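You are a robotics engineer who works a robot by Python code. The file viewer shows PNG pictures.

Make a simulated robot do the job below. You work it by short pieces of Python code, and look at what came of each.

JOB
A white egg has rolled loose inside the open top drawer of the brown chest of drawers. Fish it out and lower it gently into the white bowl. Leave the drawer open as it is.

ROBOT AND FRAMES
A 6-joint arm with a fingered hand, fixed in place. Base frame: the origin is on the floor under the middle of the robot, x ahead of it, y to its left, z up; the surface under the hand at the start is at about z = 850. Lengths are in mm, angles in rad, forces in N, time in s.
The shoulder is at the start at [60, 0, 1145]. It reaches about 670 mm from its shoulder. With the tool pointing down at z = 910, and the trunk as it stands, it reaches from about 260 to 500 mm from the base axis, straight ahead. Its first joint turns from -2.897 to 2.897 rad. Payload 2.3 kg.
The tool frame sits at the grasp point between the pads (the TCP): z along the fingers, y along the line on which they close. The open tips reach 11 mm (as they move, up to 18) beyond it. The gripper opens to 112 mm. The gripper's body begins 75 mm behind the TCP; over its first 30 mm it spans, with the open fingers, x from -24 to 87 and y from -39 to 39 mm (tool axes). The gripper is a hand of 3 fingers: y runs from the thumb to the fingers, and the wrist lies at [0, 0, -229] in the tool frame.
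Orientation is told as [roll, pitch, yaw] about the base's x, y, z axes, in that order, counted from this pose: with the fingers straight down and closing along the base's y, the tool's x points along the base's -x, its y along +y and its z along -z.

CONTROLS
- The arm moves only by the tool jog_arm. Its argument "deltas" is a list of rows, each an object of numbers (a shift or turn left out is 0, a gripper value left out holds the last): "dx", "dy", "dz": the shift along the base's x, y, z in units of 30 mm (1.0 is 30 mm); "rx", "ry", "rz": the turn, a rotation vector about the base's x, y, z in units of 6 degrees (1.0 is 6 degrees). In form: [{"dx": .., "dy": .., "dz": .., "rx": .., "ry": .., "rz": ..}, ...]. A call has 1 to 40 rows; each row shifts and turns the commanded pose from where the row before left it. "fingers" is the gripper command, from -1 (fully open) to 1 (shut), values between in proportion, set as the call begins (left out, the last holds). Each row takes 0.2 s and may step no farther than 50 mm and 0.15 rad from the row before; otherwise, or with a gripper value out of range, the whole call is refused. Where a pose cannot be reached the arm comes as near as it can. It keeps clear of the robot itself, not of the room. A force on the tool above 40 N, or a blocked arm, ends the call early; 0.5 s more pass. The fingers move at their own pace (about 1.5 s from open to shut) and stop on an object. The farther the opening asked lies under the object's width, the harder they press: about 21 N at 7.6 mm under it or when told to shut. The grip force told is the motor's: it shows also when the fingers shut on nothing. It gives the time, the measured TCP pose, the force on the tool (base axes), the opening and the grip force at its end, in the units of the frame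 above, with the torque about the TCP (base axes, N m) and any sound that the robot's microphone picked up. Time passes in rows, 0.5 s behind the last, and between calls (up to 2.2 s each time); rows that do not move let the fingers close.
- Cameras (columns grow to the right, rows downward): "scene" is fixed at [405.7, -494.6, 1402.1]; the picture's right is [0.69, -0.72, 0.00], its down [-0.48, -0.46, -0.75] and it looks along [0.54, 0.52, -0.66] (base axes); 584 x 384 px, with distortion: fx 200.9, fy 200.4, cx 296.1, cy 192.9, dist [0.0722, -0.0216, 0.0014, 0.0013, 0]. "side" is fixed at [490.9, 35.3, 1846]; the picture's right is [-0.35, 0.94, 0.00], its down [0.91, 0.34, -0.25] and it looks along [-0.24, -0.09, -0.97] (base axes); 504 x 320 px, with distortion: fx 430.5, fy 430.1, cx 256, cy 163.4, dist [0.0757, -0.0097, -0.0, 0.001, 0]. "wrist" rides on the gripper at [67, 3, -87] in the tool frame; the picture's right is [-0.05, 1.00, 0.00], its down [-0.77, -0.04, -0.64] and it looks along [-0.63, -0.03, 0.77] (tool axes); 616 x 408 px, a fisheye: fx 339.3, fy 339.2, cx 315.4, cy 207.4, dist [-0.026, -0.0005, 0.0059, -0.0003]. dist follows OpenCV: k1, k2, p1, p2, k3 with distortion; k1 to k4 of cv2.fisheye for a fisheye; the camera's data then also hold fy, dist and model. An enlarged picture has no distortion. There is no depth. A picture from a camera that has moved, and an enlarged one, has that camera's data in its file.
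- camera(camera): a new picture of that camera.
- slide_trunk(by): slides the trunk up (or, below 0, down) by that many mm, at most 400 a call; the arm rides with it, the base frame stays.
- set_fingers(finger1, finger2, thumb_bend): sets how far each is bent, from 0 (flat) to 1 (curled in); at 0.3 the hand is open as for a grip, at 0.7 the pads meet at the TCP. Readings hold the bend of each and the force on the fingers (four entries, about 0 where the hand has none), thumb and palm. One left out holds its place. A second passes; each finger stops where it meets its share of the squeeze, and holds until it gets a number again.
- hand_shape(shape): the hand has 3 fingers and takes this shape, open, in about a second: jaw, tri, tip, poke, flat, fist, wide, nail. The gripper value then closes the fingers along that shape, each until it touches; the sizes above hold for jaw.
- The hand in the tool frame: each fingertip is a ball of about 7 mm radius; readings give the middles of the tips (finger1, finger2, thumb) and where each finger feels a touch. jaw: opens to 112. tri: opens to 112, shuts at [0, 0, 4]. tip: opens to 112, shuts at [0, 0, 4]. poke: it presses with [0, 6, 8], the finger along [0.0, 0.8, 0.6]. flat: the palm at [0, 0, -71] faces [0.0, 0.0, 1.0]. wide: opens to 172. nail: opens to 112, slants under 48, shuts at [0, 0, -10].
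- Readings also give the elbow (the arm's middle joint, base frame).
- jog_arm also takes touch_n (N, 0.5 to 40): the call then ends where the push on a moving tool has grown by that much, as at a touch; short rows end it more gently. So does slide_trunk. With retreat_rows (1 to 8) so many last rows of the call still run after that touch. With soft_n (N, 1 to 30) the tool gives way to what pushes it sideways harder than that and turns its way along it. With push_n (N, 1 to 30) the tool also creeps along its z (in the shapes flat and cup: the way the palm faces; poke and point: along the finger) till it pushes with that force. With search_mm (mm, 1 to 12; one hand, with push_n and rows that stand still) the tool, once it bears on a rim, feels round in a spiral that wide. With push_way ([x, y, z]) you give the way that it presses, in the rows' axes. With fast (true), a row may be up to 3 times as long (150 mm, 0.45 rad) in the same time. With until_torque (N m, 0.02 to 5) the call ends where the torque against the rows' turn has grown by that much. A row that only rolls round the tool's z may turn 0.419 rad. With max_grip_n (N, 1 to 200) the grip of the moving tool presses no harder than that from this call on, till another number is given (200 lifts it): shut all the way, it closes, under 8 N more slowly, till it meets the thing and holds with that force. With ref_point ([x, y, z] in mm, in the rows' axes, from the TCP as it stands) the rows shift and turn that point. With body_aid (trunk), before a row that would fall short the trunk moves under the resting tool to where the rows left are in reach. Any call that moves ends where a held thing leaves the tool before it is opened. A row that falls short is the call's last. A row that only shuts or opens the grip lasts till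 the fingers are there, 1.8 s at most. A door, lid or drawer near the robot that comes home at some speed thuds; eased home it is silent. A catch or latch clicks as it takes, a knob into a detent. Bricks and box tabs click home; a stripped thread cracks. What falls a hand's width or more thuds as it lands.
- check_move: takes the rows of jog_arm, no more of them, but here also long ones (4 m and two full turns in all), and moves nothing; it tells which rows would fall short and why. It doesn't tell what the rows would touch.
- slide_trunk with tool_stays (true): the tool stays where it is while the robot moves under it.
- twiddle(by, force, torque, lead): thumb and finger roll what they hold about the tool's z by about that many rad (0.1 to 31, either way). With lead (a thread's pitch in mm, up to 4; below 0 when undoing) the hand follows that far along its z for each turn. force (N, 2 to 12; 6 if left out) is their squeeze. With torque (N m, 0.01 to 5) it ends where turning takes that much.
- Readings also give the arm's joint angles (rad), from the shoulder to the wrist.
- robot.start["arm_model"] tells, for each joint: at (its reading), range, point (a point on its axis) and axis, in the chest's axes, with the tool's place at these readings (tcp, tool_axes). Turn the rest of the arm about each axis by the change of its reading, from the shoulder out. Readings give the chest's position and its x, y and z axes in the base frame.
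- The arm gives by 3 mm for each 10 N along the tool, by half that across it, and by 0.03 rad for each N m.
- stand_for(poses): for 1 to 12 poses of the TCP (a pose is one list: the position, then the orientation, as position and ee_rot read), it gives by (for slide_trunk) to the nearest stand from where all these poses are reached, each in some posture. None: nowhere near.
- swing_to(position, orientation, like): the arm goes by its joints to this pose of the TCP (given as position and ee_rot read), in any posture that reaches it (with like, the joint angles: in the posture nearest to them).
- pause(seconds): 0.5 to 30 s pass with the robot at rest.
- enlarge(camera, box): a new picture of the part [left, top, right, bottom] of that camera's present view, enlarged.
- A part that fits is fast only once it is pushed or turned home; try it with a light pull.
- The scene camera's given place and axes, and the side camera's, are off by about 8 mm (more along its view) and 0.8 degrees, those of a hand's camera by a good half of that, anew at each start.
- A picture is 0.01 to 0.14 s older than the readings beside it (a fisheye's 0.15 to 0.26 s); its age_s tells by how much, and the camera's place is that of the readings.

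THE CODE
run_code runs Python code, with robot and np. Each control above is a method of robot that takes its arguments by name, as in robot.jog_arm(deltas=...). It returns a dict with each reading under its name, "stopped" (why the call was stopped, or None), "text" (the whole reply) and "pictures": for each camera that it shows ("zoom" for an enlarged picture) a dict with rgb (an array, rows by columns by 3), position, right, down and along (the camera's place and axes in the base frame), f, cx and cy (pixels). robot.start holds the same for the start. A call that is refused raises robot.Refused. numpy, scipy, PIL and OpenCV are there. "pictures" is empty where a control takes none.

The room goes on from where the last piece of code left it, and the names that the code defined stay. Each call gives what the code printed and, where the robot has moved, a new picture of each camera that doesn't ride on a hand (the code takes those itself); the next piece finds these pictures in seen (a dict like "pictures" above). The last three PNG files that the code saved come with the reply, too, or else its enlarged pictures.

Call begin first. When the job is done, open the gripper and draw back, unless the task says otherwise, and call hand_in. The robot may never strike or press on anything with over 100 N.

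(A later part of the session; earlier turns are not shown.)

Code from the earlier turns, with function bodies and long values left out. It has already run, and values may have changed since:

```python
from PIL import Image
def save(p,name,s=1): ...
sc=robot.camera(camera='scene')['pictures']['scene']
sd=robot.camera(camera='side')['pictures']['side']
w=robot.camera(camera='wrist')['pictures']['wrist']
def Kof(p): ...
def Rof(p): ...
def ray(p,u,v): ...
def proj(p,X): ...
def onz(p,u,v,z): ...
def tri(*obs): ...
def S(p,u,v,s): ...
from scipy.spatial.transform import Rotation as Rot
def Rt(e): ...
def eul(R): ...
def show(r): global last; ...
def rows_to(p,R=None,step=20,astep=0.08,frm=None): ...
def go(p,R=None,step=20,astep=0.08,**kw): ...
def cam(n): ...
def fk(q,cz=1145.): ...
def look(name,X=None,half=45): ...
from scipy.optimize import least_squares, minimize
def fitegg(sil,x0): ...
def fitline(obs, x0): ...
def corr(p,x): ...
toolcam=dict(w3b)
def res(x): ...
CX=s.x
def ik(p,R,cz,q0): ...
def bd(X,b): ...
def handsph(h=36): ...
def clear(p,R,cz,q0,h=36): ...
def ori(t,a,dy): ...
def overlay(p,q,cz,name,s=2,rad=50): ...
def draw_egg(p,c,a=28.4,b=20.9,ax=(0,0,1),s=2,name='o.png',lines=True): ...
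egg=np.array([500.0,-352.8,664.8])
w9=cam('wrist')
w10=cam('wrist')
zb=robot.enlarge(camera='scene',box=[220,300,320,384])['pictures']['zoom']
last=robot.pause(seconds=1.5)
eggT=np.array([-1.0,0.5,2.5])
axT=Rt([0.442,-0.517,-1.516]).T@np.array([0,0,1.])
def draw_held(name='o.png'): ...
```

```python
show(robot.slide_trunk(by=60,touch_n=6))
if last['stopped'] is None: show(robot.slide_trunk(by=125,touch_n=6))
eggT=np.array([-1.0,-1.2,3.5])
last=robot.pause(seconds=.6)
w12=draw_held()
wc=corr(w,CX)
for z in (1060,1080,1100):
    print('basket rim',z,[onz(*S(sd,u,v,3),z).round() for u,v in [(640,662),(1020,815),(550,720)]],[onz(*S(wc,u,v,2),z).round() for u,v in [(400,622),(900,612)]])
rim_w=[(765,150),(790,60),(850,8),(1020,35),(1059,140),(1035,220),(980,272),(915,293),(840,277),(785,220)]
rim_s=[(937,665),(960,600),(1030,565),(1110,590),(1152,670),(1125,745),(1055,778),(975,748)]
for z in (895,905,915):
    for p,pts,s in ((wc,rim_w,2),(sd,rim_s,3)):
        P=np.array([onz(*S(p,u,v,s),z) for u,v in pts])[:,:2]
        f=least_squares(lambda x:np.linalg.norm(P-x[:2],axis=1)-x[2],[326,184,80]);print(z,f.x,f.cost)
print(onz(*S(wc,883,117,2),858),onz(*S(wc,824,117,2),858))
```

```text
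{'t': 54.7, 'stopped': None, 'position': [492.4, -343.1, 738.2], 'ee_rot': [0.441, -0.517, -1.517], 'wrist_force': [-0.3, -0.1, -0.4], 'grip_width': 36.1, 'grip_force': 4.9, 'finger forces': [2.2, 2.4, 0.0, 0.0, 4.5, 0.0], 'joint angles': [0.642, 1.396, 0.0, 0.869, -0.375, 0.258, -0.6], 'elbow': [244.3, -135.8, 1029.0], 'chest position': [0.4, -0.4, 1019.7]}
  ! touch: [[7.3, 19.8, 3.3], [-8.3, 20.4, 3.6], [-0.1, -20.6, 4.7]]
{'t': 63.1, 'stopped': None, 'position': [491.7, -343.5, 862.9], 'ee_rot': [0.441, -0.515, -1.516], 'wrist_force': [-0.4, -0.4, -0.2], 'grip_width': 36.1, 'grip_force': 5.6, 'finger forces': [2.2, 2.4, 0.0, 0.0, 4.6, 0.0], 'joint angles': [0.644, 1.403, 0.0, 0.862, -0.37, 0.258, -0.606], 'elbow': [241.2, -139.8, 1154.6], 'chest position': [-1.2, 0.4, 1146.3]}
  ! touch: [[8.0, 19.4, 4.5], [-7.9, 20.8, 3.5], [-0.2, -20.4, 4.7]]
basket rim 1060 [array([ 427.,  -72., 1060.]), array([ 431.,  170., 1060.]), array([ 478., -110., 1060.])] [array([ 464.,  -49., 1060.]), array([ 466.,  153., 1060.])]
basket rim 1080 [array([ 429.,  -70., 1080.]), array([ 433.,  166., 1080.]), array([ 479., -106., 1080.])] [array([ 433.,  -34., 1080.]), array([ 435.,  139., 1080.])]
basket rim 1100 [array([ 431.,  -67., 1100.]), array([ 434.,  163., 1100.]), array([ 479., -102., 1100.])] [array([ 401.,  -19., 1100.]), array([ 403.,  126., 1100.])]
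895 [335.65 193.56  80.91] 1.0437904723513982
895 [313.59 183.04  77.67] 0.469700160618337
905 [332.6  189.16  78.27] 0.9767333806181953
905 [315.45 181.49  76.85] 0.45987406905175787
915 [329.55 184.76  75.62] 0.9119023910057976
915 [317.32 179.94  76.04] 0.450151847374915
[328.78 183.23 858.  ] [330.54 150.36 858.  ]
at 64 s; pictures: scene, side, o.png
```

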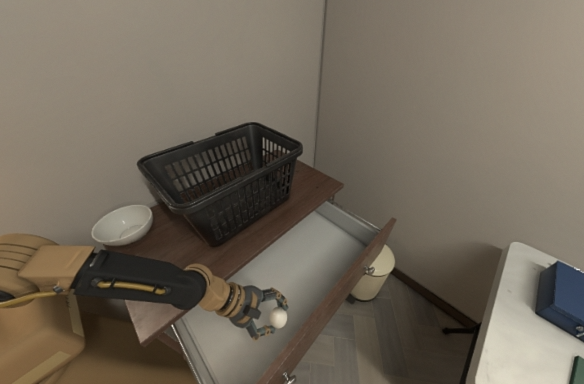

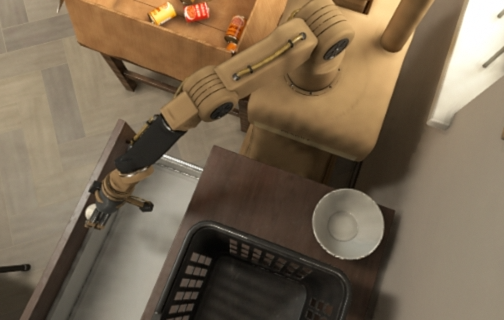

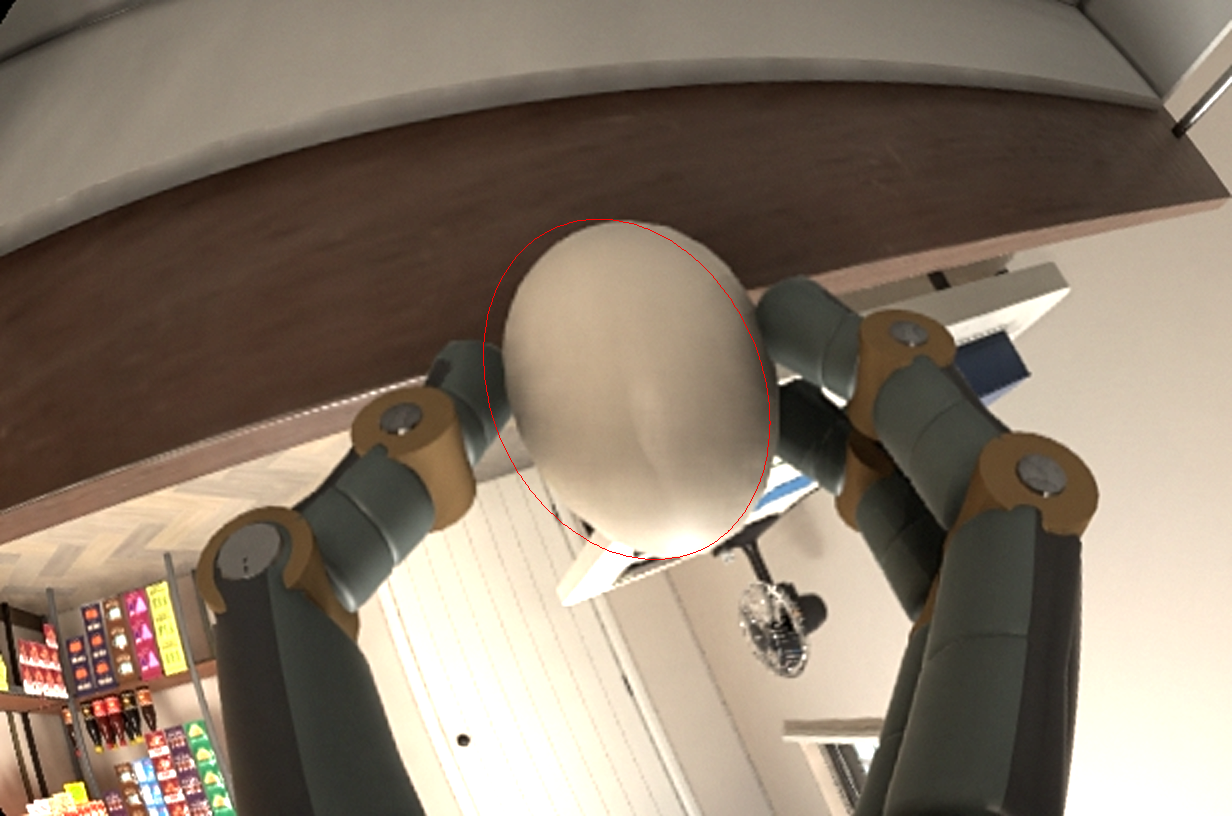

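```python
eggT=np.array([-1.0,-0.3,3.5])
Rd=Rt([0,0,-np.pi/2]);Rb=Rot.from_euler('x',np.radians(25)).as_matrix()@Rd;print(Rb)
def smooth(p,R,n,frm=None):
    p0,Ra=(np.array(last['position']),Rt(last['ee_rot'])) if frm is None else frm
    d=np.array(p,float)-p0;rv=Rot.from_matrix(R@Ra.T).as_rotvec()
    s=0.5-0.5*np.cos(np.linspace(0,np.pi,n+1));ds=np.diff(s)
    return [dict(zip(['dx','dy','dz','rx','ry','rz'],[float(v) for v in np.r_[d*k/30,rv*k/np.radians(6)]])) for k in ds]
way=[(np.array(last['position']),Rt(last['ee_rot'])),(np.array([330,-265,985.]),Rd),(np.array([315,-20,985.]),Rd),(np.array([326,180,975.]),Rb)]
q=last['joint angles']
for (p0,Ra),(p1,R1) in zip(way,way[1:]):
    for f in np.linspace(0.2,1,5):
        R=Rot.from_rotvec(f*Rot.from_matrix(R1@Ra.T).as_rotvec()).as_matrix()@Ra
        q,e,out,d=clear(p0+f*(p1-p0),R,1146,q,h=26);k=min(out,key=lambda k:out[k][1]);print(q,round(e,1),k,out[k])
rows=smooth(*way[1],18);print(robot.check_move(deltas=rows)['text'])
show(robot.jog_arm(deltas=rows))
rows=smooth(*way[2],18);print(robot.check_move(deltas=rows)['text'])
if last['stopped'] is None: show(robot.jog_arm(deltas=rows))
last=robot.pause(seconds=.5)
w13=draw_held()
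```

```text
[[-0.    1.    0.  ]
 [ 0.91  0.    0.42]
 [ 0.42  0.   -0.91]]
[ 0.66  1.18  0.    1.12 -0.27  0.36 -0.73] 0.0 thumb ('panel', np.float64(64.8))
[ 0.68  1.03  0.    1.25 -0.23  0.54 -0.85] 0.0 cam ('basket', np.float64(89.0))
[ 0.71  0.91  0.    1.31 -0.24  0.76 -0.94] 0.0 cam ('basket', np.float64(87.7))
[ 0.74  0.82  0.    1.33 -0.28  0.99 -1.03] 0.0 cam ('basket', np.float64(92.4))
[ 0.77  0.75  0.    1.34 -0.34  1.24 -1.12] 0.0 cam ('basket', np.float64(101.9))
[ 0.68  0.61  0.    1.61 -0.29  1.08 -0.97] 0.0 cam ('basket', np.float64(78.0))
[ 0.56  0.49  0.    1.82 -0.26  0.97 -0.82] 0.0 palm ('basket', np.float64(73.5))
[ 0.42  0.4   0.    1.97 -0.24  0.89 -0.66] 0.0 f2c ('basket', np.float64(46.5))
[ 0.26  0.33  0.    2.08 -0.22  0.84 -0.48] 0.0 f2c ('basket', np.float64(45.0))
[ 0.07  0.3   0.    2.14 -0.21  0.81 -0.28] 0.0 f2c ('basket', np.float64(48.0))
[-0.01  0.31  0.    2.14 -0.08  0.81 -0.31] 0.0 f2c ('basket', np.float64(45.8))
[-0.08  0.34  0.    2.13  0.07  0.79 -0.34] 0.0 f2c ('basket', np.float64(43.6))
[-0.16  0.37  0.    2.11  0.23  0.77 -0.38] 0.0 f2c ('basket', np.float64(41.4))
[-0.24  0.42  0.    2.08  0.39  0.75 -0.43] 0.0 f2c ('basket', np.float64(39.2))
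[-0.31  0.47  0.    2.05  0.57  0.72 -0.5 ] 0.0 f2c ('basket', np.float64(37.0))
every row is in reach
fingertips at the last pose, as now bent (base frame): [[355.0, -255.0, 981.0], [357.0, -275.0, 980.0], [305.0, -265.0, 981.0]]
{'t': 67.8, 'stopped': None, 'position': [331.2, -263.8, 984.5], 'ee_rot': [0.004, -0.002, -1.566], 'wrist_force': [1.1, 0.1, -0.6], 'grip_width': 36.1, 'grip_force': 5.0, 'finger forces': [2.3, 2.4, 0.1, 0.1, 4.4, 0.0], 'joint angles': [0.775, 0.759, 0.0, 1.325, -0.34, 1.237, -1.122], 'elbow': [188.9, -126.8, 1294.0], 'chest position': [-1.4, 0.5, 1146.1]}
  ! touch: [[7.9, 20.1, 3.7], [-7.8, 20.8, 3.8], [0.4, -21.2, 4.5]]
every row is in reach
fingertips at the last pose, as now bent (base frame): [[339.0, -11.0, 981.0], [341.0, -31.0, 980.0], [289.0, -21.0, 981.0]]
{'t': 72.3, 'stopped': None, 'position': [313.7, -21.2, 985.5], 'ee_rot': [0.002, 0.004, -1.572], 'wrist_force': [-1.1, -0.1, -0.6], 'grip_width': 35.7, 'grip_force': 5.0, 'finger forces': [2.3, 2.5, 0.0, 0.1, 4.4, 0.0], 'joint angles': [0.089, 0.3, 0.0, 2.138, -0.209, 0.817, -0.304], 'elbow': [156.4, -10.6, 1354.5], 'chest position': [0.2, 1.2, 1145.2]}
  ! touch: [[8.3, 20.6, 3.7], [-8.0, 20.5, 3.8], [-0.3, -20.5, 4.9]]
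at 73 s; pictures: scene, side, o.png
```

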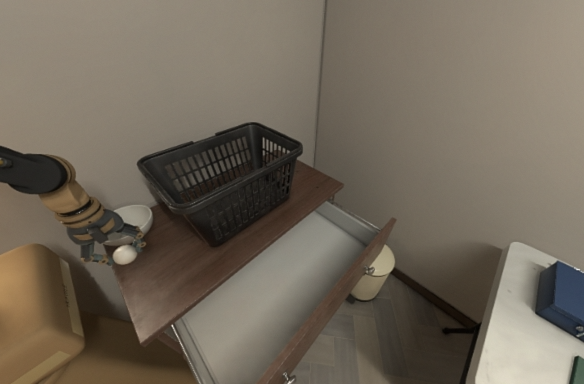

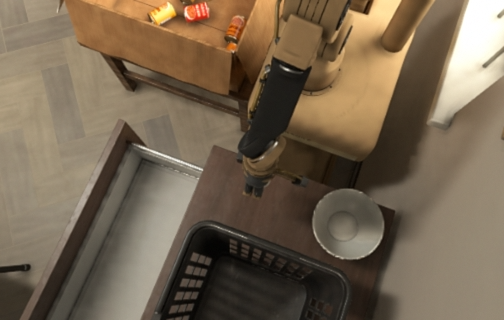

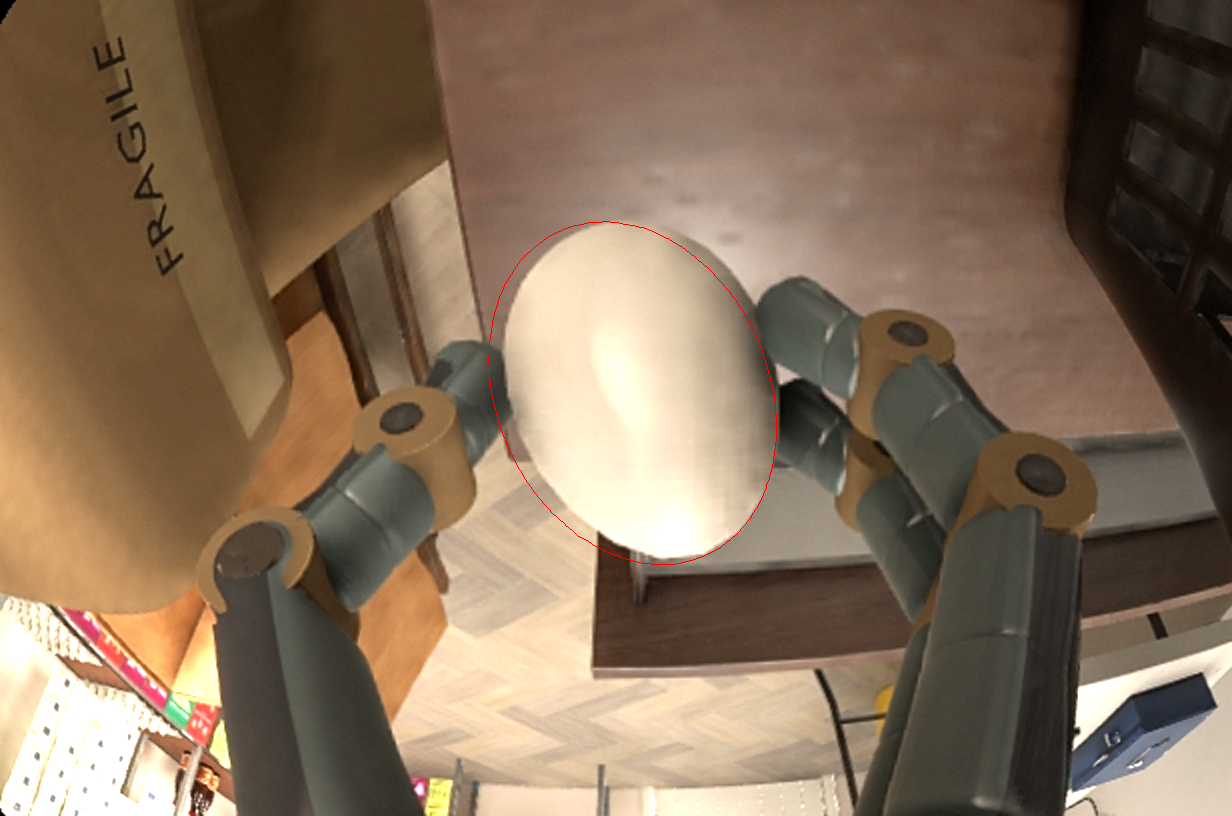

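```python
rows=smooth(*way[3],18);print(robot.check_move(deltas=rows)['text'])
show(robot.jog_arm(deltas=rows))
last=robot.pause(seconds=.6)
w14=cam('wrist');save(w14,'w.png',2)
za=robot.enlarge(camera='side',box=[250,110,410,280])['pictures']['zoom'];save(za,'a.png',2)
zb=robot.enlarge(camera='scene',box=[30,130,200,270])['pictures']['zoom'];save(zb,'b.png',2)
```

```text
every row is in reach
fingertips at the last pose, as now bent (base frame): [[351.0, 191.0, 975.0], [353.0, 173.0, 966.0], [301.0, 182.0, 971.0]]
{'t': 76.7, 'stopped': None, 'position': [328.5, 180.3, 974.1], 'ee_rot': [-0.005, 0.436, -1.577], 'wrist_force': [0.6, -0.4, -0.1], 'grip_width': 35.7, 'grip_force': 5.2, 'finger forces': [2.1, 2.5, 0.0, 0.0, 4.3, 0.0], 'joint angles': [-0.295, 0.48, 0.0, 2.032, 0.559, 0.742, -0.51], 'elbow': [184.9, 37.8, 1335.4], 'chest position': [0.4, 1.7, 1145.2]}
  ! touch: [[7.6, 20.4, 4.0], [-7.9, 21.4, 3.8], [0.3, -21.4, 5.0]]
at 77 s; pictures: scene, side, w.png, a.png, b.png
```

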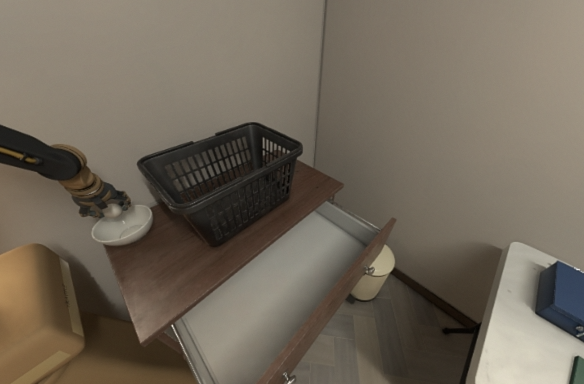

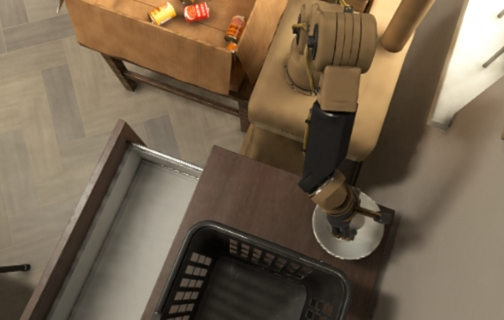

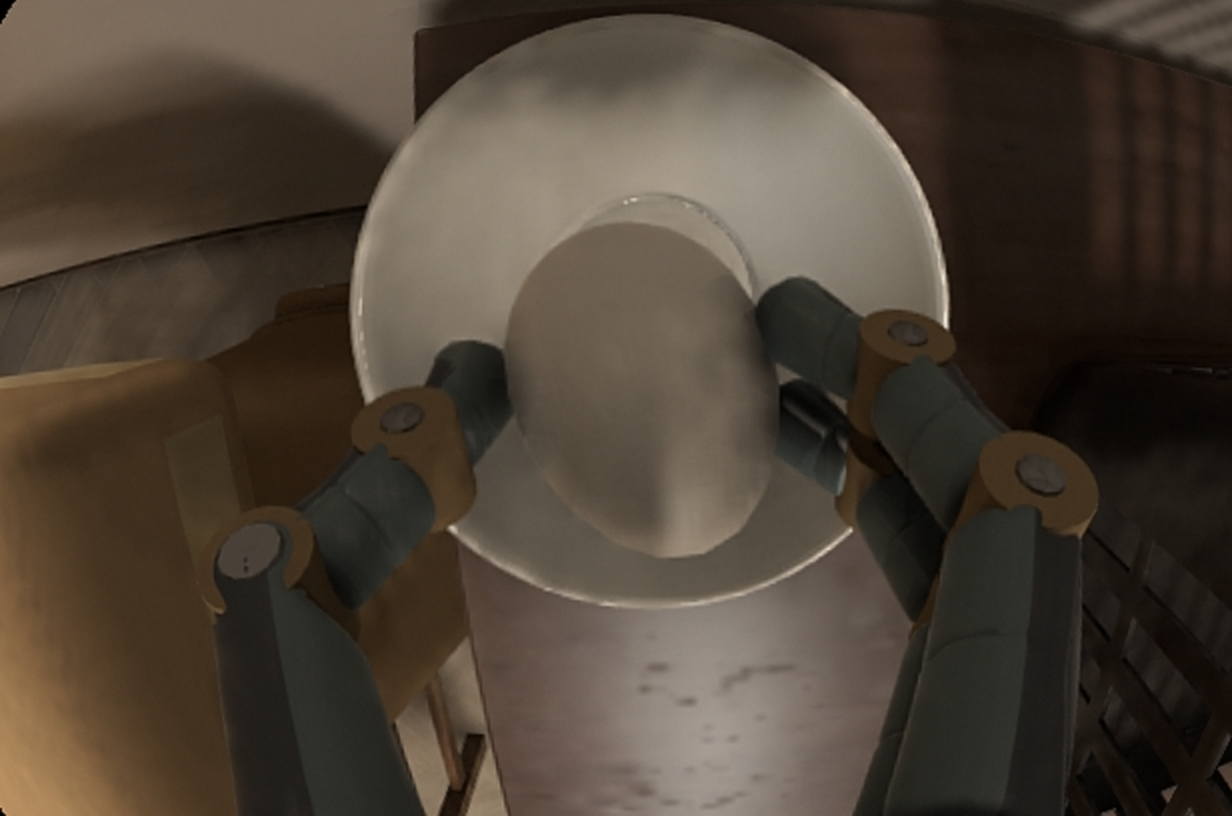

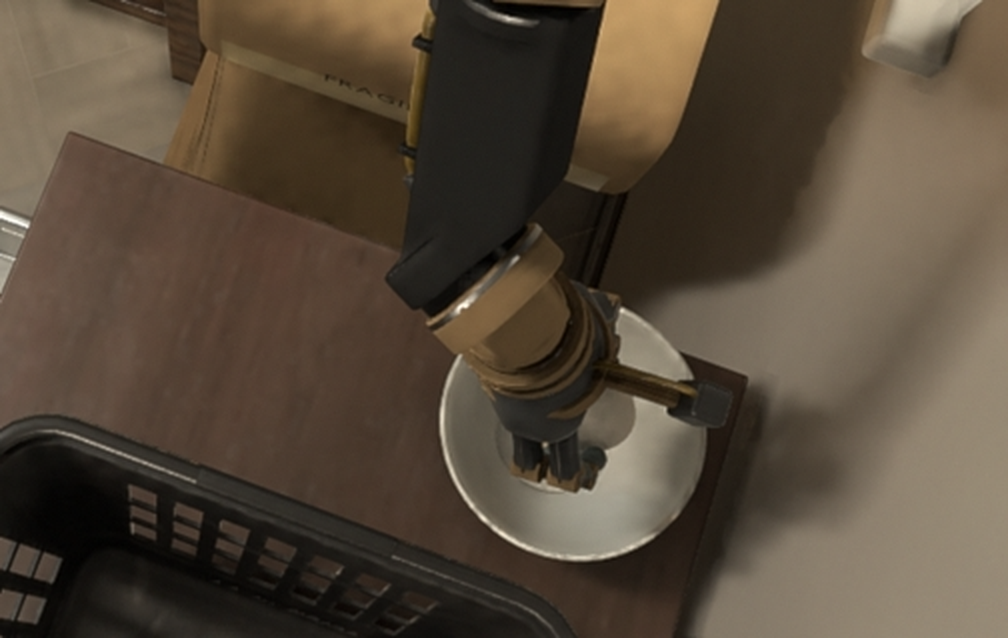

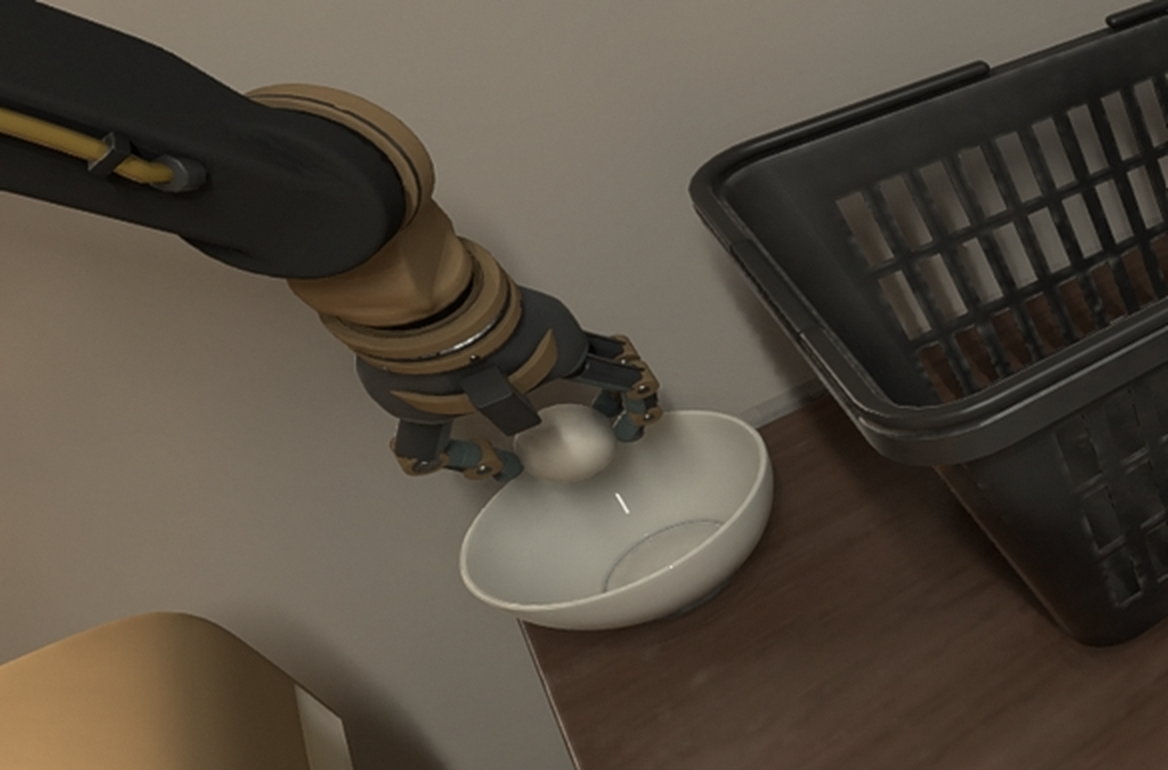

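```python
w14c=corr(w14,CX)
def fitcirc(sets,x0):
    def f(x):
        out=[]
        for p,pts in sets:
            P=np.array([onz(*S(p,u,v,2),x[2]) for u,v in pts])[:,:2];out+=list(np.linalg.norm(P-x[:2],axis=1)-x[3])
        return out
    s=least_squares(f,x0);return s.x,s.cost
print('rim',fitcirc([(wc,rim_w),(w14c,[(350,310),(375,200),(430,108),(520,45),(640,14),(760,37),(860,100),(925,195),(949,300),(850,535),(760,590),(650,608),(540,590),(455,535)])],[328,184,910,76]))
print('floor',fitcirc([(wc,[(824,117),(845,72),(883,58),(925,77),(943,120),(925,160),(885,176),(842,160)]),(w14c,[(590,216),(625,198),(660,194),(700,206),(735,238),(752,280)])],[328,184,858,33]))
eggpts=[(505,345),(520,290),(560,245),(620,222),(680,233),(730,272),(765,340),(779,410),(770,470),(745,525),(700,553),(660,556),(610,538),(560,495),(522,430)]
tcS=[(corr(toolcam,CX),[((u+.5)/2-.5,(v+.5)/2-.5) for u,v in eggpts])]
def res(x):
    ax=axT+np.array([x[3],x[4],0]);ax/=np.linalg.norm(ax);M=np.eye(3)/20.9+np.outer(ax,ax)*(1/28.5-1/20.9);out=[]
    for u,v in tcS[0][1]:
        o,d=ray(tcS[0][0],u,v);o2=M@(o-x[:3]);d2=M@d;d2/=np.linalg.norm(d2);out.append((np.linalg.norm(np.cross(o2,d2))-1)*20.9)
    return out+[x[3]*10,x[4]*10]
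s=least_squares(res,[0,0,3,0,0]);print(s.x,s.cost)
R=Rt(last['ee_rot']);axw=R@axT;sup=np.sqrt(20.9**2*(1-axw[2]**2)+28.5**2*axw[2]**2);print(axw,sup,R@s.x[:3])
```

```text
rim (array([329.12, 183.34, 917.8 ,  74.84]), np.float64(2.5924297160454017))
floor (array([329.27, 184.13, 859.15,  33.79]), np.float64(1.5178123860326989))
[-2.03  1.02  5.98 -0.02 -0.06] 1.1818422610676167
[ 0.37 -0.78  0.5 ] 23.038397551570988 [ 1.    0.69 -6.28]
at 77 s; pictures: none, as the robot has not moved
```

```python
rows=smooth([328.5,191,930],Rb,8);show(robot.jog_arm(deltas=rows))
show(robot.jog_arm(deltas=rows_to([328.5,191,897],Rb,step=3),touch_n=2))
last=robot.pause(seconds=1);print(last['position'],last['mean force'],last['finger forces'])
w15=cam('wrist');save(w15,'w.png',2)
zb=robot.enlarge(camera='scene',box=[60,170,170,260])['pictures']['zoom'];save(zb,'b.png',2)
```

```text
{'t': 79.3, 'stopped': None, 'position': [326.1, 190.5, 929.8], 'ee_rot': [0.001, 0.429, -1.565], 'wrist_force': [1.0, 0.4, -0.3], 'grip_width': 35.7, 'grip_force': 5.4, 'finger forces': [2.2, 2.5, 0.0, 0.0, 4.3, 0.1], 'joint angles': [-0.337, 0.637, 0.0, 2.028, 0.778, 0.597, -0.653], 'elbow': [208.9, 53.1, 1315.5], 'chest position': [0.4, 1.7, 1145.2]}
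  ! touch: [[7.6, 19.8, 3.7], [-7.6, 21.2, 3.2], [0.1, -21.4, 5.2]]
{'t': 82.1, 'stopped': None, 'position': [327.4, 190.9, 896.7], 'ee_rot': [0.003, 0.436, -1.57], 'wrist_force': [-0.2, -0.2, -1.4], 'grip_width': 35.7, 'grip_force': 5.2, 'finger forces': [2.2, 2.4, 0.1, 0.0, 4.4, 0.1], 'joint angles': [-0.33, 0.766, 0.0, 2.005, 0.976, 0.538, -0.841], 'elbow': [227.9, 58.1, 1291.0], 'chest position': [0.4, 1.7, 1145.2]}
  ! touch: [[7.6, 19.6, 4.1], [-7.6, 21.2, 4.0], [-1.1, -21.5, 5.7]]
[327.4, 190.9, 896.7] [0.24, -0.22, -0.38] [2.2, 2.6, 0.0, 0.1, 4.3, 0.0]
at 83 s; pictures: scene, side, w.png, b.png
```

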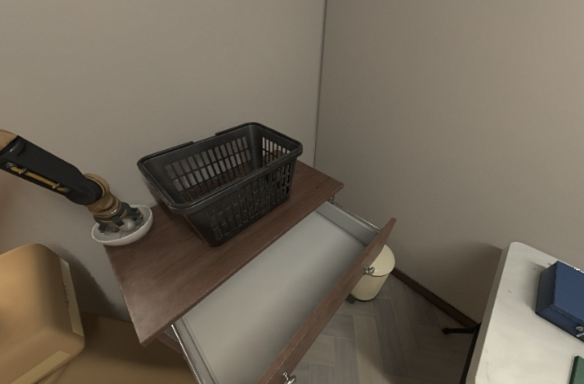

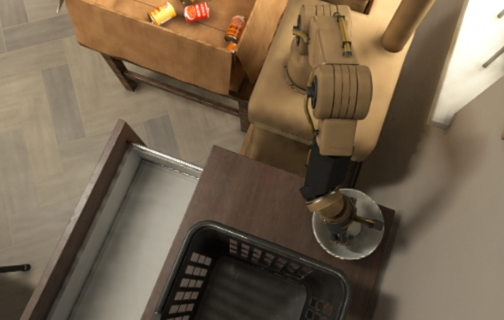

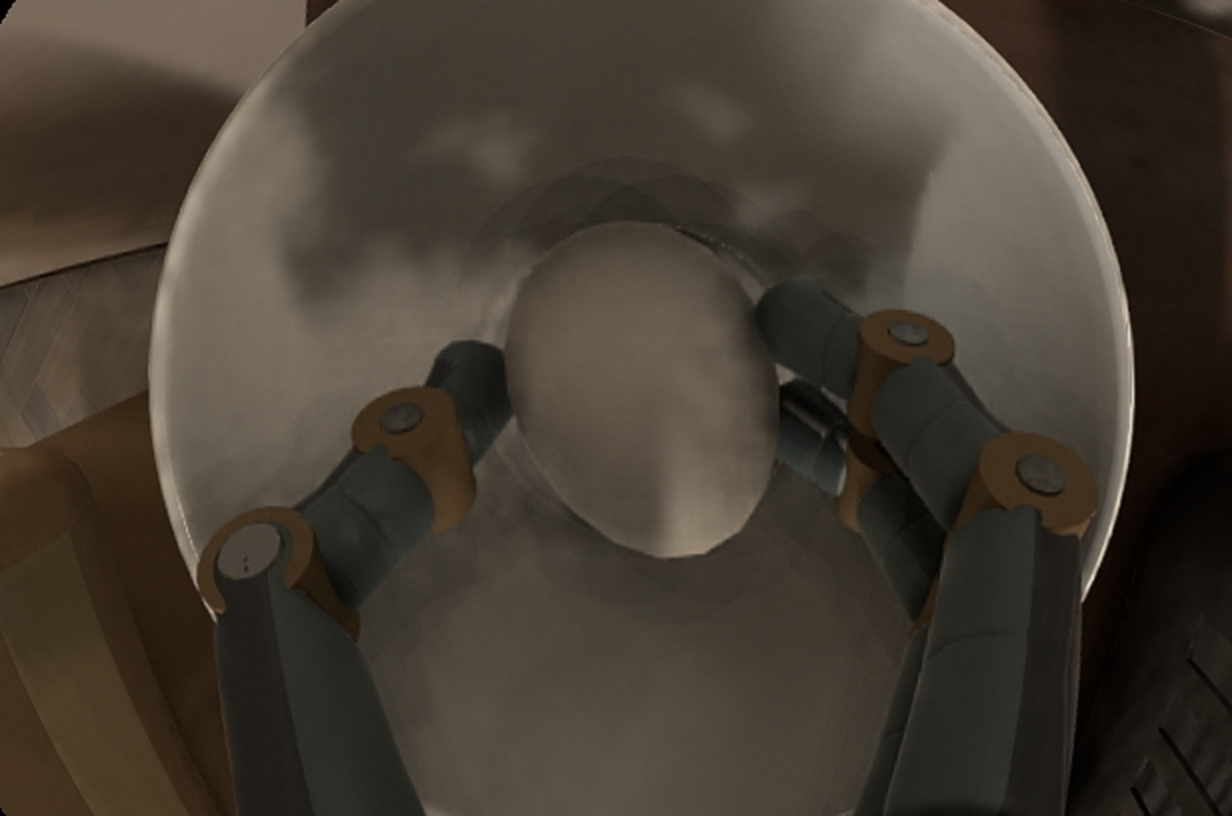

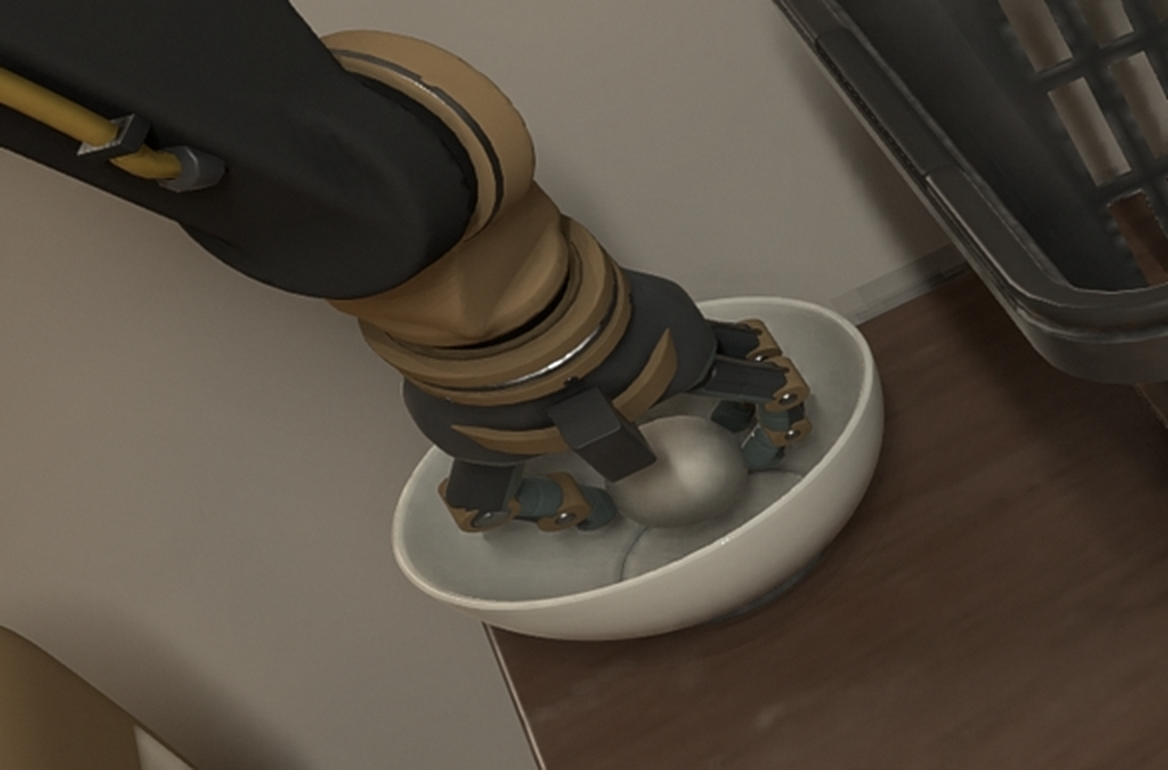

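```python
for i in range(16):
    r=robot.jog_arm(deltas=[dict(dz=-0.5/30)]*2+[{}]*5,touch_n=2.5);last=r
    print(r['stopped'],r['position'],r.get('mean force'),r['finger forces'],r['grip_width'])
    mf=r.get('mean force') or r['wrist_force']
    if r['stopped'] or mf[2]>0.35: break
last=robot.pause(seconds=1.5);print(last['text'])
w16=cam('wrist');save(w16,'w.png',2)
zb=robot.enlarge(camera='scene',box=[60,170,170,260])['pictures']['zoom'];save(zb,'b.png',2)
```

```text
None [327.4, 190.9, 896.7] [-0.11, 0.06, -0.53] [2.1, 2.6, 0.0, 0.1, 4.3, 0.0] 35.7
None [328.7, 190.8, 895.3] [0.17, -0.32, -0.44] [2.2, 2.4, 0.1, 0.1, 4.3, 0.0] 35.7
None [329.6, 191.0, 894.9] [0.04, 0.1, -0.36] [2.2, 2.4, 0.0, 0.0, 4.4, 0.0] 35.7
None [330.7, 190.7, 892.6] [-0.02, -0.12, -0.57] [2.1, 2.5, 0.0, 0.1, 4.4, 0.0] 35.7
None [328.6, 191.6, 891.7] [-0.2, -0.05, -0.62] [2.2, 2.5, 0.1, 0.0, 4.4, 0.0] 35.7
None [330.0, 190.3, 891.5] [-0.17, 0.05, -0.55] [2.2, 2.8, 0.1, 0.0, 4.7, 0.0] 35.8
None [329.2, 191.2, 890.3] [0.28, 0.13, -0.58] [2.1, 3.0, 0.0, 0.1, 4.9, 0.0] 35.8
None [328.9, 190.8, 890.0] [0.07, 0.14, -0.63] [2.5, 2.9, 0.0, 0.0, 5.1, 0.0] 35.9
None [329.0, 189.7, 887.4] [0.05, -0.17, -0.28] [2.8, 2.8, 0.0, 0.0, 5.0, 0.0] 36.6
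None [329.9, 190.7, 887.1] [-0.02, 0.08, -0.42] [2.7, 2.8, 0.1, 0.1, 5.0, 0.0] 36.6
stopped in row 3: the force on the tool changed by as much as was asked; the commanded pose now lies on the row's line, as far along as the tool got [330.1, 190.4, 886.8] None [2.8, 2.8, 0.0, 0.0, 5.3, 0.0] 37.0
t: 102.1
position: [330.1, 190.4, 886.8]
ee_rot: [0.003, 0.436, -1.57]
wrist_force: [-0.6, 0.1, 1.1]
mean force: [0.08, -0.43, 0.91]
moment: [0.0, 0.01, 0.01]
grip_width: 37.0
grip_force: 4.6
shape: jaw
bend: [0.57, 0.56, 0.57]
finger forces: [2.8, 2.8, 0.0, 0.0, 5.4, 0.1]
fingertips: [[10.3, 23.7, 3.4], [-9.5, 25.8, 4.5], [-0.4, -26.5, 3.2]]
touch: [[7.2, 19.7, 4.7], [-8.4, 22.2, 3.3], [-0.6, -19.9, 3.5]]
joint angles: [-0.33, 0.806, 0.0, 1.995, 1.037, 0.522, -0.901]
elbow: [237.6, 63.1, 1283.3]
trunk travel left (down, up): [-501.0, 89.0]
chest position: [0.3, 1.6, 1145.2]
chest axes: [[1.0, 0.0, 0.0004], [0.0, 1.0, -0.0015], [-0.0004, 0.0015, 1.0]]
at 102 s; pictures: scene, side, w.png, b.png
```

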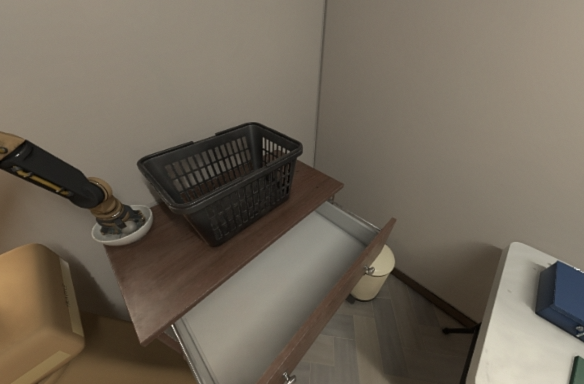

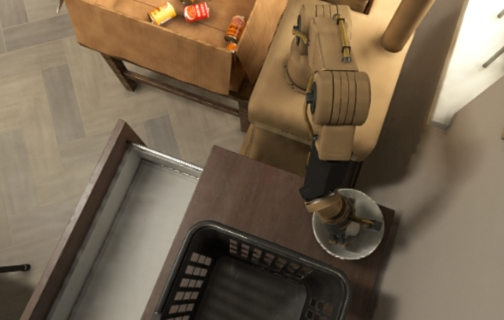

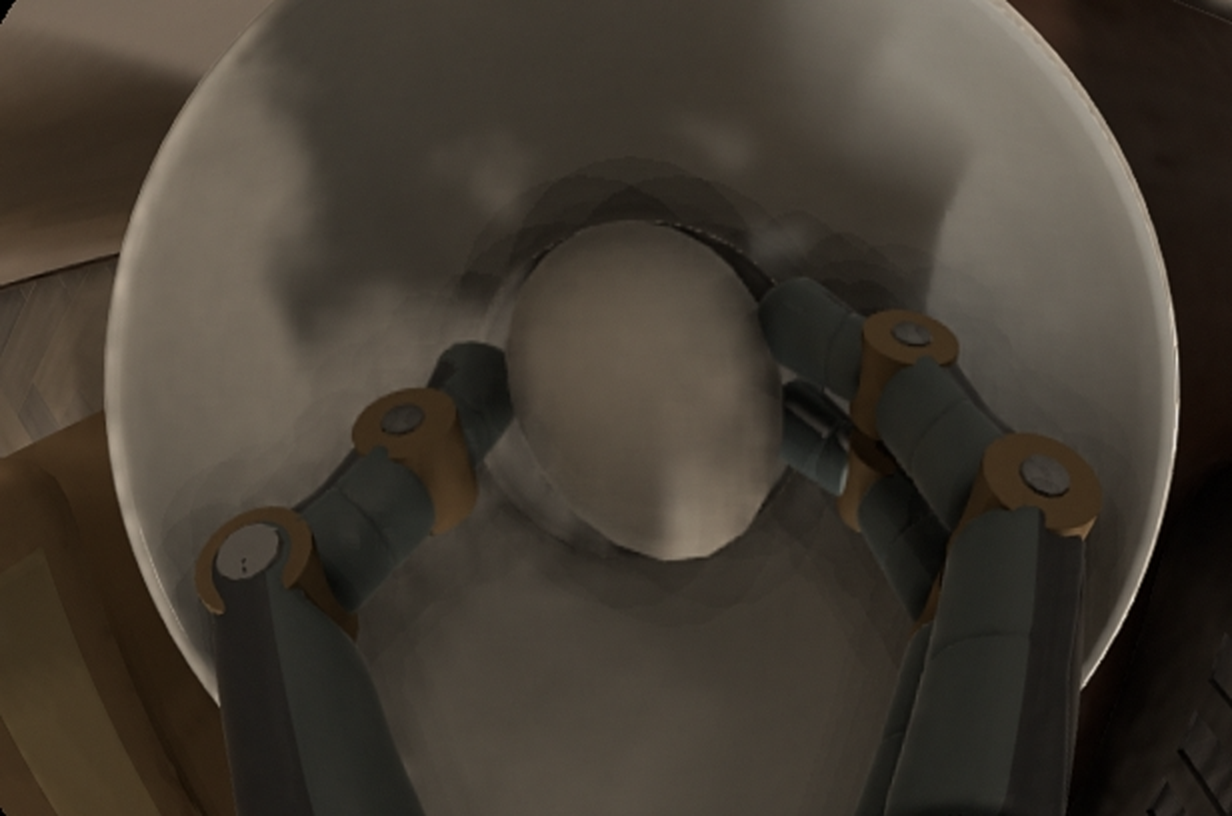

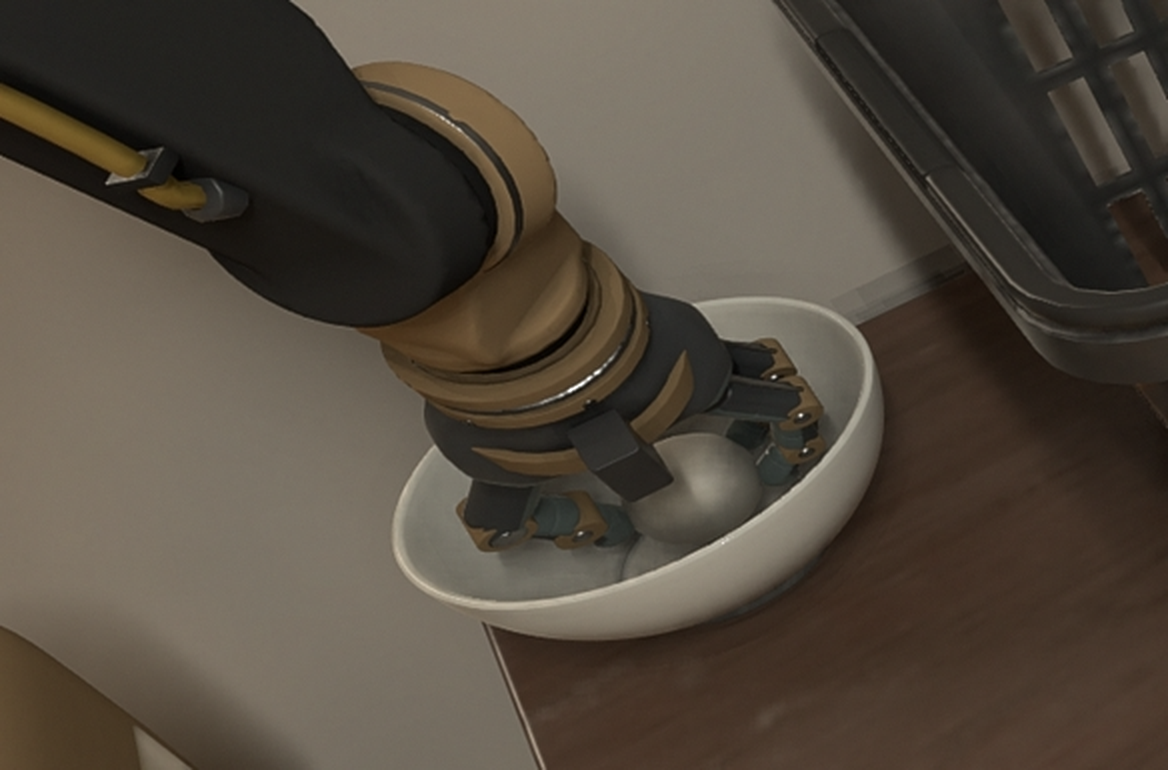

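```python
show(robot.jog_arm(deltas=[{}]*6,fingers=0.22))
show(robot.jog_arm(deltas=[{}]*6,fingers=0.0))
last=robot.pause(seconds=2);print(last['text'])
w17=cam('wrist');save(w17,'w.png',2)
zb=robot.enlarge(camera='scene',box=[60,170,170,260])['pictures']['zoom'];save(zb,'b.png',2)
```

```text
{'t': 104.1, 'stopped': None, 'position': [330.2, 190.5, 886.6], 'ee_rot': [0.003, 0.436, -1.57], 'wrist_force': [-0.3, 0.5, -1.1], 'grip_width': 43.0, 'grip_force': 0.0, 'finger forces': [0.0, 0.0, 0.0, 0.0, 0.1, 0.0], 'joint angles': [-0.33, 0.806, 0.0, 1.995, 1.037, 0.522, -0.901], 'elbow': [237.6, 63.1, 1283.3], 'chest position': [0.4, 1.7, 1145.2]}
{'t': 105.9, 'stopped': None, 'position': [330.2, 190.5, 886.6], 'ee_rot': [0.003, 0.436, -1.57], 'wrist_force': [-0.3, -0.4, 0.0], 'grip_width': 55.3, 'grip_force': 0.0, 'finger forces': [0.0, 0.1, 0.0, 0.0, 0.0, 0.0], 'joint angles': [-0.33, 0.806, 0.0, 1.995, 1.037, 0.522, -0.901], 'elbow': [237.6, 63.1, 1283.3], 'chest position': [0.4, 1.7, 1145.2]}
t: 107.9
position: [330.2, 190.5, 886.6]
ee_rot: [0.003, 0.436, -1.57]
wrist_force: [-0.3, 0.7, 0.4]
mean force: [-0.02, -0.02, 0.0]
moment: [0.02, -0.01, -0.02]
grip_width: 55.3
grip_force: 0.0
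shape: jaw
bend: [0.5, 0.5, 0.5]
finger forces: [0.0, 0.1, 0.0, 0.0, 0.0, 0.0]
fingertips: [[10.1, 35.7, 3.4], [-9.9, 35.4, 5.1], [-0.7, -35.5, 4.7]]
joint angles: [-0.33, 0.806, 0.0, 1.995, 1.037, 0.522, -0.901]
elbow: [237.6, 63.1, 1283.3]
trunk travel left (down, up): [-501.0, 89.0]
chest position: [0.4, 1.7, 1145.2]
chest axes: [[1.0, 0.0, 0.0003], [0.0, 1.0, -0.0016], [-0.0003, 0.0016, 1.0]]
at 108 s; pictures: scene, side, w.png, b.png
```

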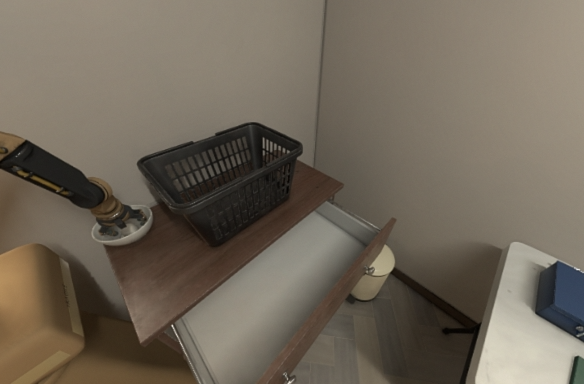

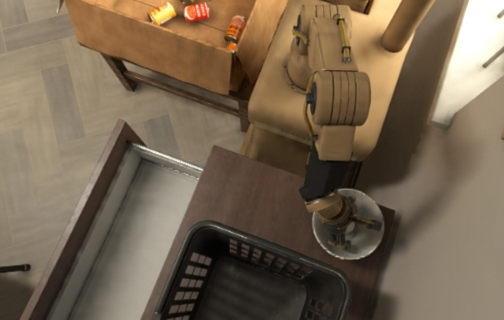

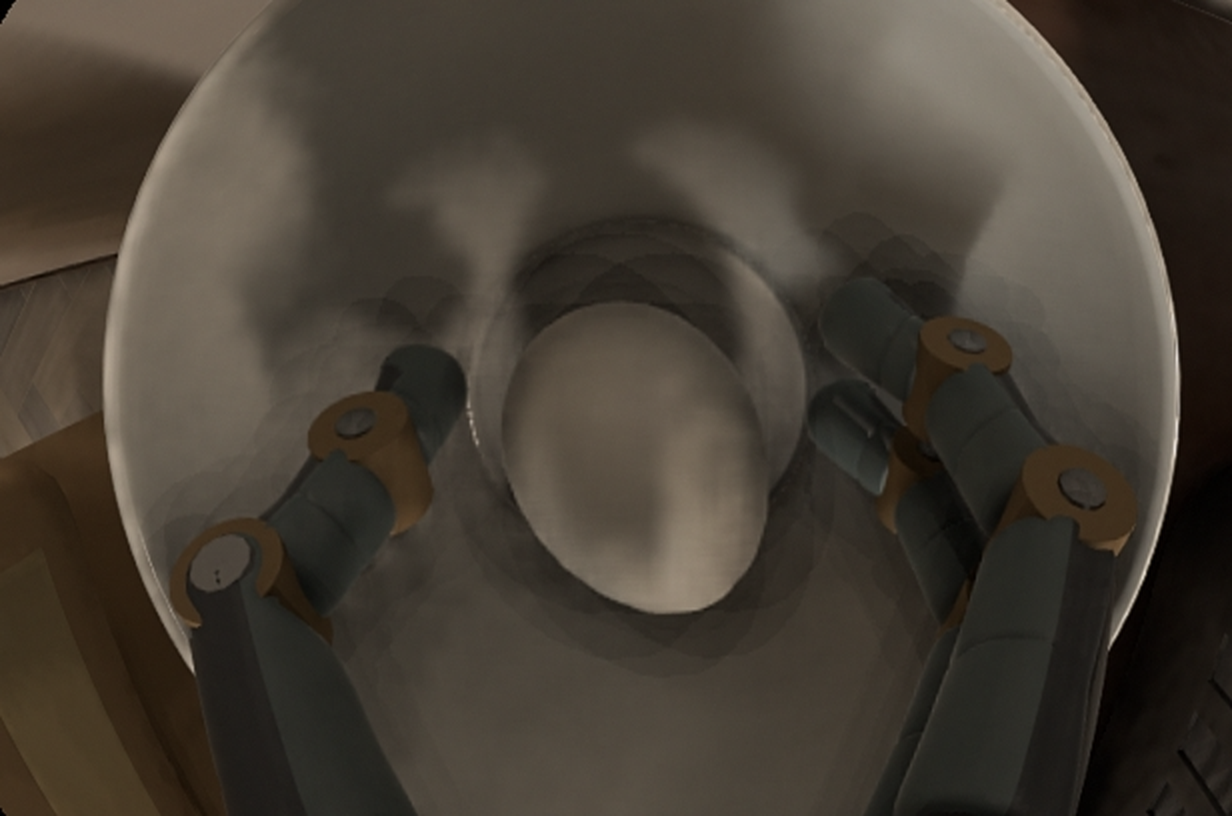

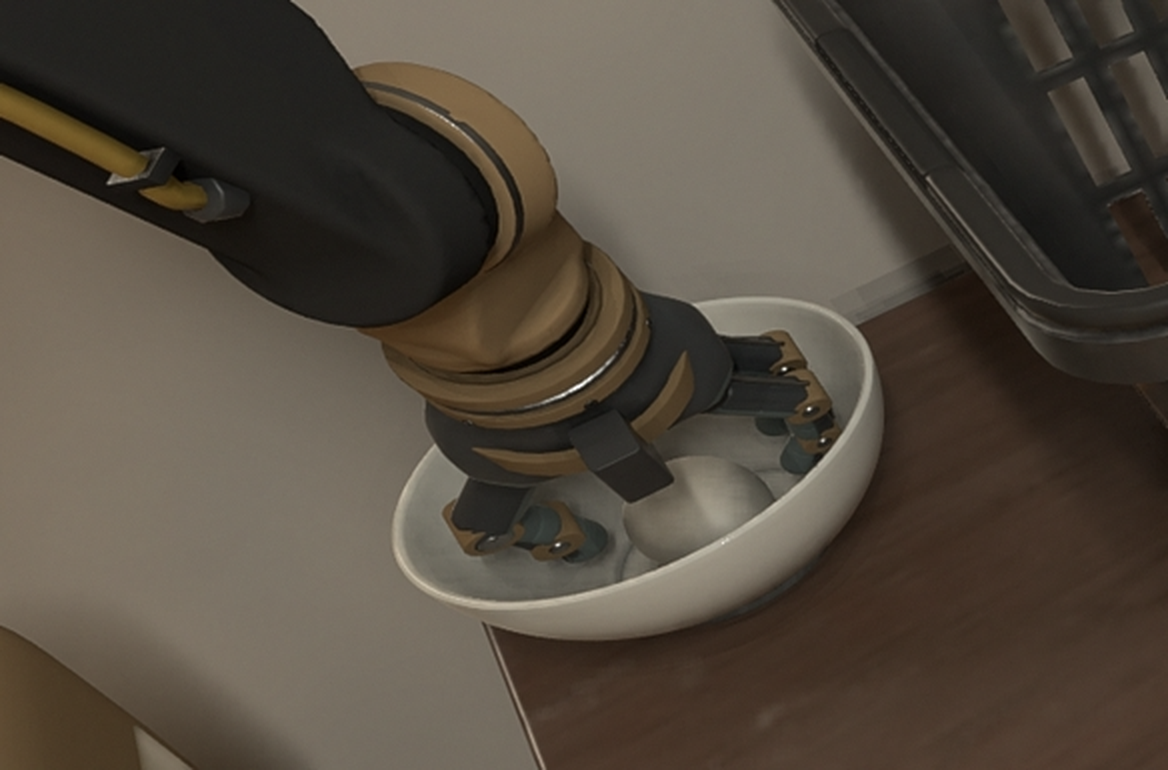

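```python
show(robot.jog_arm(deltas=rows_to([329,190,935],Rb,step=4),touch_n=3))
if last['stopped'] is None:
    show(robot.jog_arm(deltas=smooth([315,175,1030],Rb,8)))
    robot.pause(seconds=.6);w18=cam('wrist');save(w18,'w.png',2)
    rows=smooth([305,40,1120],Rt([0,0,-0.6]),16);print(robot.check_move(deltas=rows)['text'])
    show(robot.jog_arm(deltas=rows))
    show(robot.jog_arm(deltas=[{}]*6,fingers=-1))
    last=robot.pause(seconds=2)
    sdE=cam('side');scE=cam('scene')
    a=np.hstack([sd['rgb'],sdE['rgb']]).astype('uint8');b=np.hstack([sc['rgb'],scE['rgb']]).astype('uint8')
    Image.fromarray(np.vstack([np.pad(a,((0,0),(0,b.shape[1]-a.shape[1]),(0,0))),b])).save('cmp.png')
    za=robot.enlarge(camera='side',box=[295,175,405,275])['pictures']['zoom'];save(za,'a.png',2)
```

```text
{'t': 110.9, 'stopped': None, 'position': [326.7, 190.5, 935.4], 'ee_rot': [0.003, 0.436, -1.57], 'wrist_force': [0.2, 0.3, -0.2], 'grip_width': 55.3, 'grip_force': 0.0, 'finger forces': [0.1, 0.1, 0.0, 0.1, 0.0, 0.0], 'joint angles': [-0.333, 0.623, 0.0, 2.033, 0.775, 0.607, -0.649], 'elbow': [205.5, 49.4, 1314.4], 'chest position': [0.3, 1.7, 1145.2]}
{'t': 112.8, 'stopped': None, 'position': [316.6, 175.5, 1028.3], 'ee_rot': [0.003, 0.436, -1.57], 'wrist_force': [-0.2, -0.4, 0.0], 'grip_width': 55.3, 'grip_force': 0.0, 'finger forces': [0.0, 0.1, 0.1, 0.0, 0.1, 0.1], 'joint angles': [-0.29, 0.279, 0.0, 2.037, 0.367, 0.918, -0.38], 'elbow': [149.8, 25.1, 1358.1], 'chest position': [0.1, 1.6, 1145.2]}
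every row is in reach
fingertips at the last pose, as now bent (base frame): [[316.0, 74.0, 1116.0], [333.0, 63.0, 1115.0], [285.0, 11.0, 1117.0]]
{'t': 117.0, 'stopped': None, 'position': [303.8, 39.4, 1119.3], 'ee_rot': [-0.007, -0.005, -0.6], 'wrist_force': [0.2, -0.3, -0.8], 'grip_width': 55.3, 'grip_force': 0.1, 'finger forces': [0.0, 0.0, 0.1, 0.1, 0.0, 0.1], 'joint angles': [-0.161, 0.03, 0.0, 1.799, -0.468, 1.567, -1.271], 'elbow': [97.8, 7.0, 1370.8], 'chest position': [-0.0, 1.4, 1145.2]}
{'t': 119.2, 'stopped': None, 'position': [303.9, 39.5, 1119.3], 'ee_rot': [-0.006, -0.001, -0.602], 'wrist_force': [-0.3, 1.0, -0.5], 'grip_width': 112.1, 'grip_force': 0.0, 'finger forces': [0.0, 0.0, 0.0, 0.1, 0.0, 0.1], 'joint angles': [-0.161, 0.03, 0.0, 1.799, -0.468, 1.567, -1.269], 'elbow': [97.8, 7.0, 1370.8], 'chest position': [-0.0, 1.4, 1145.2]}
at 121 s; pictures: scene, side, w.png, cmp.png, a.png
```

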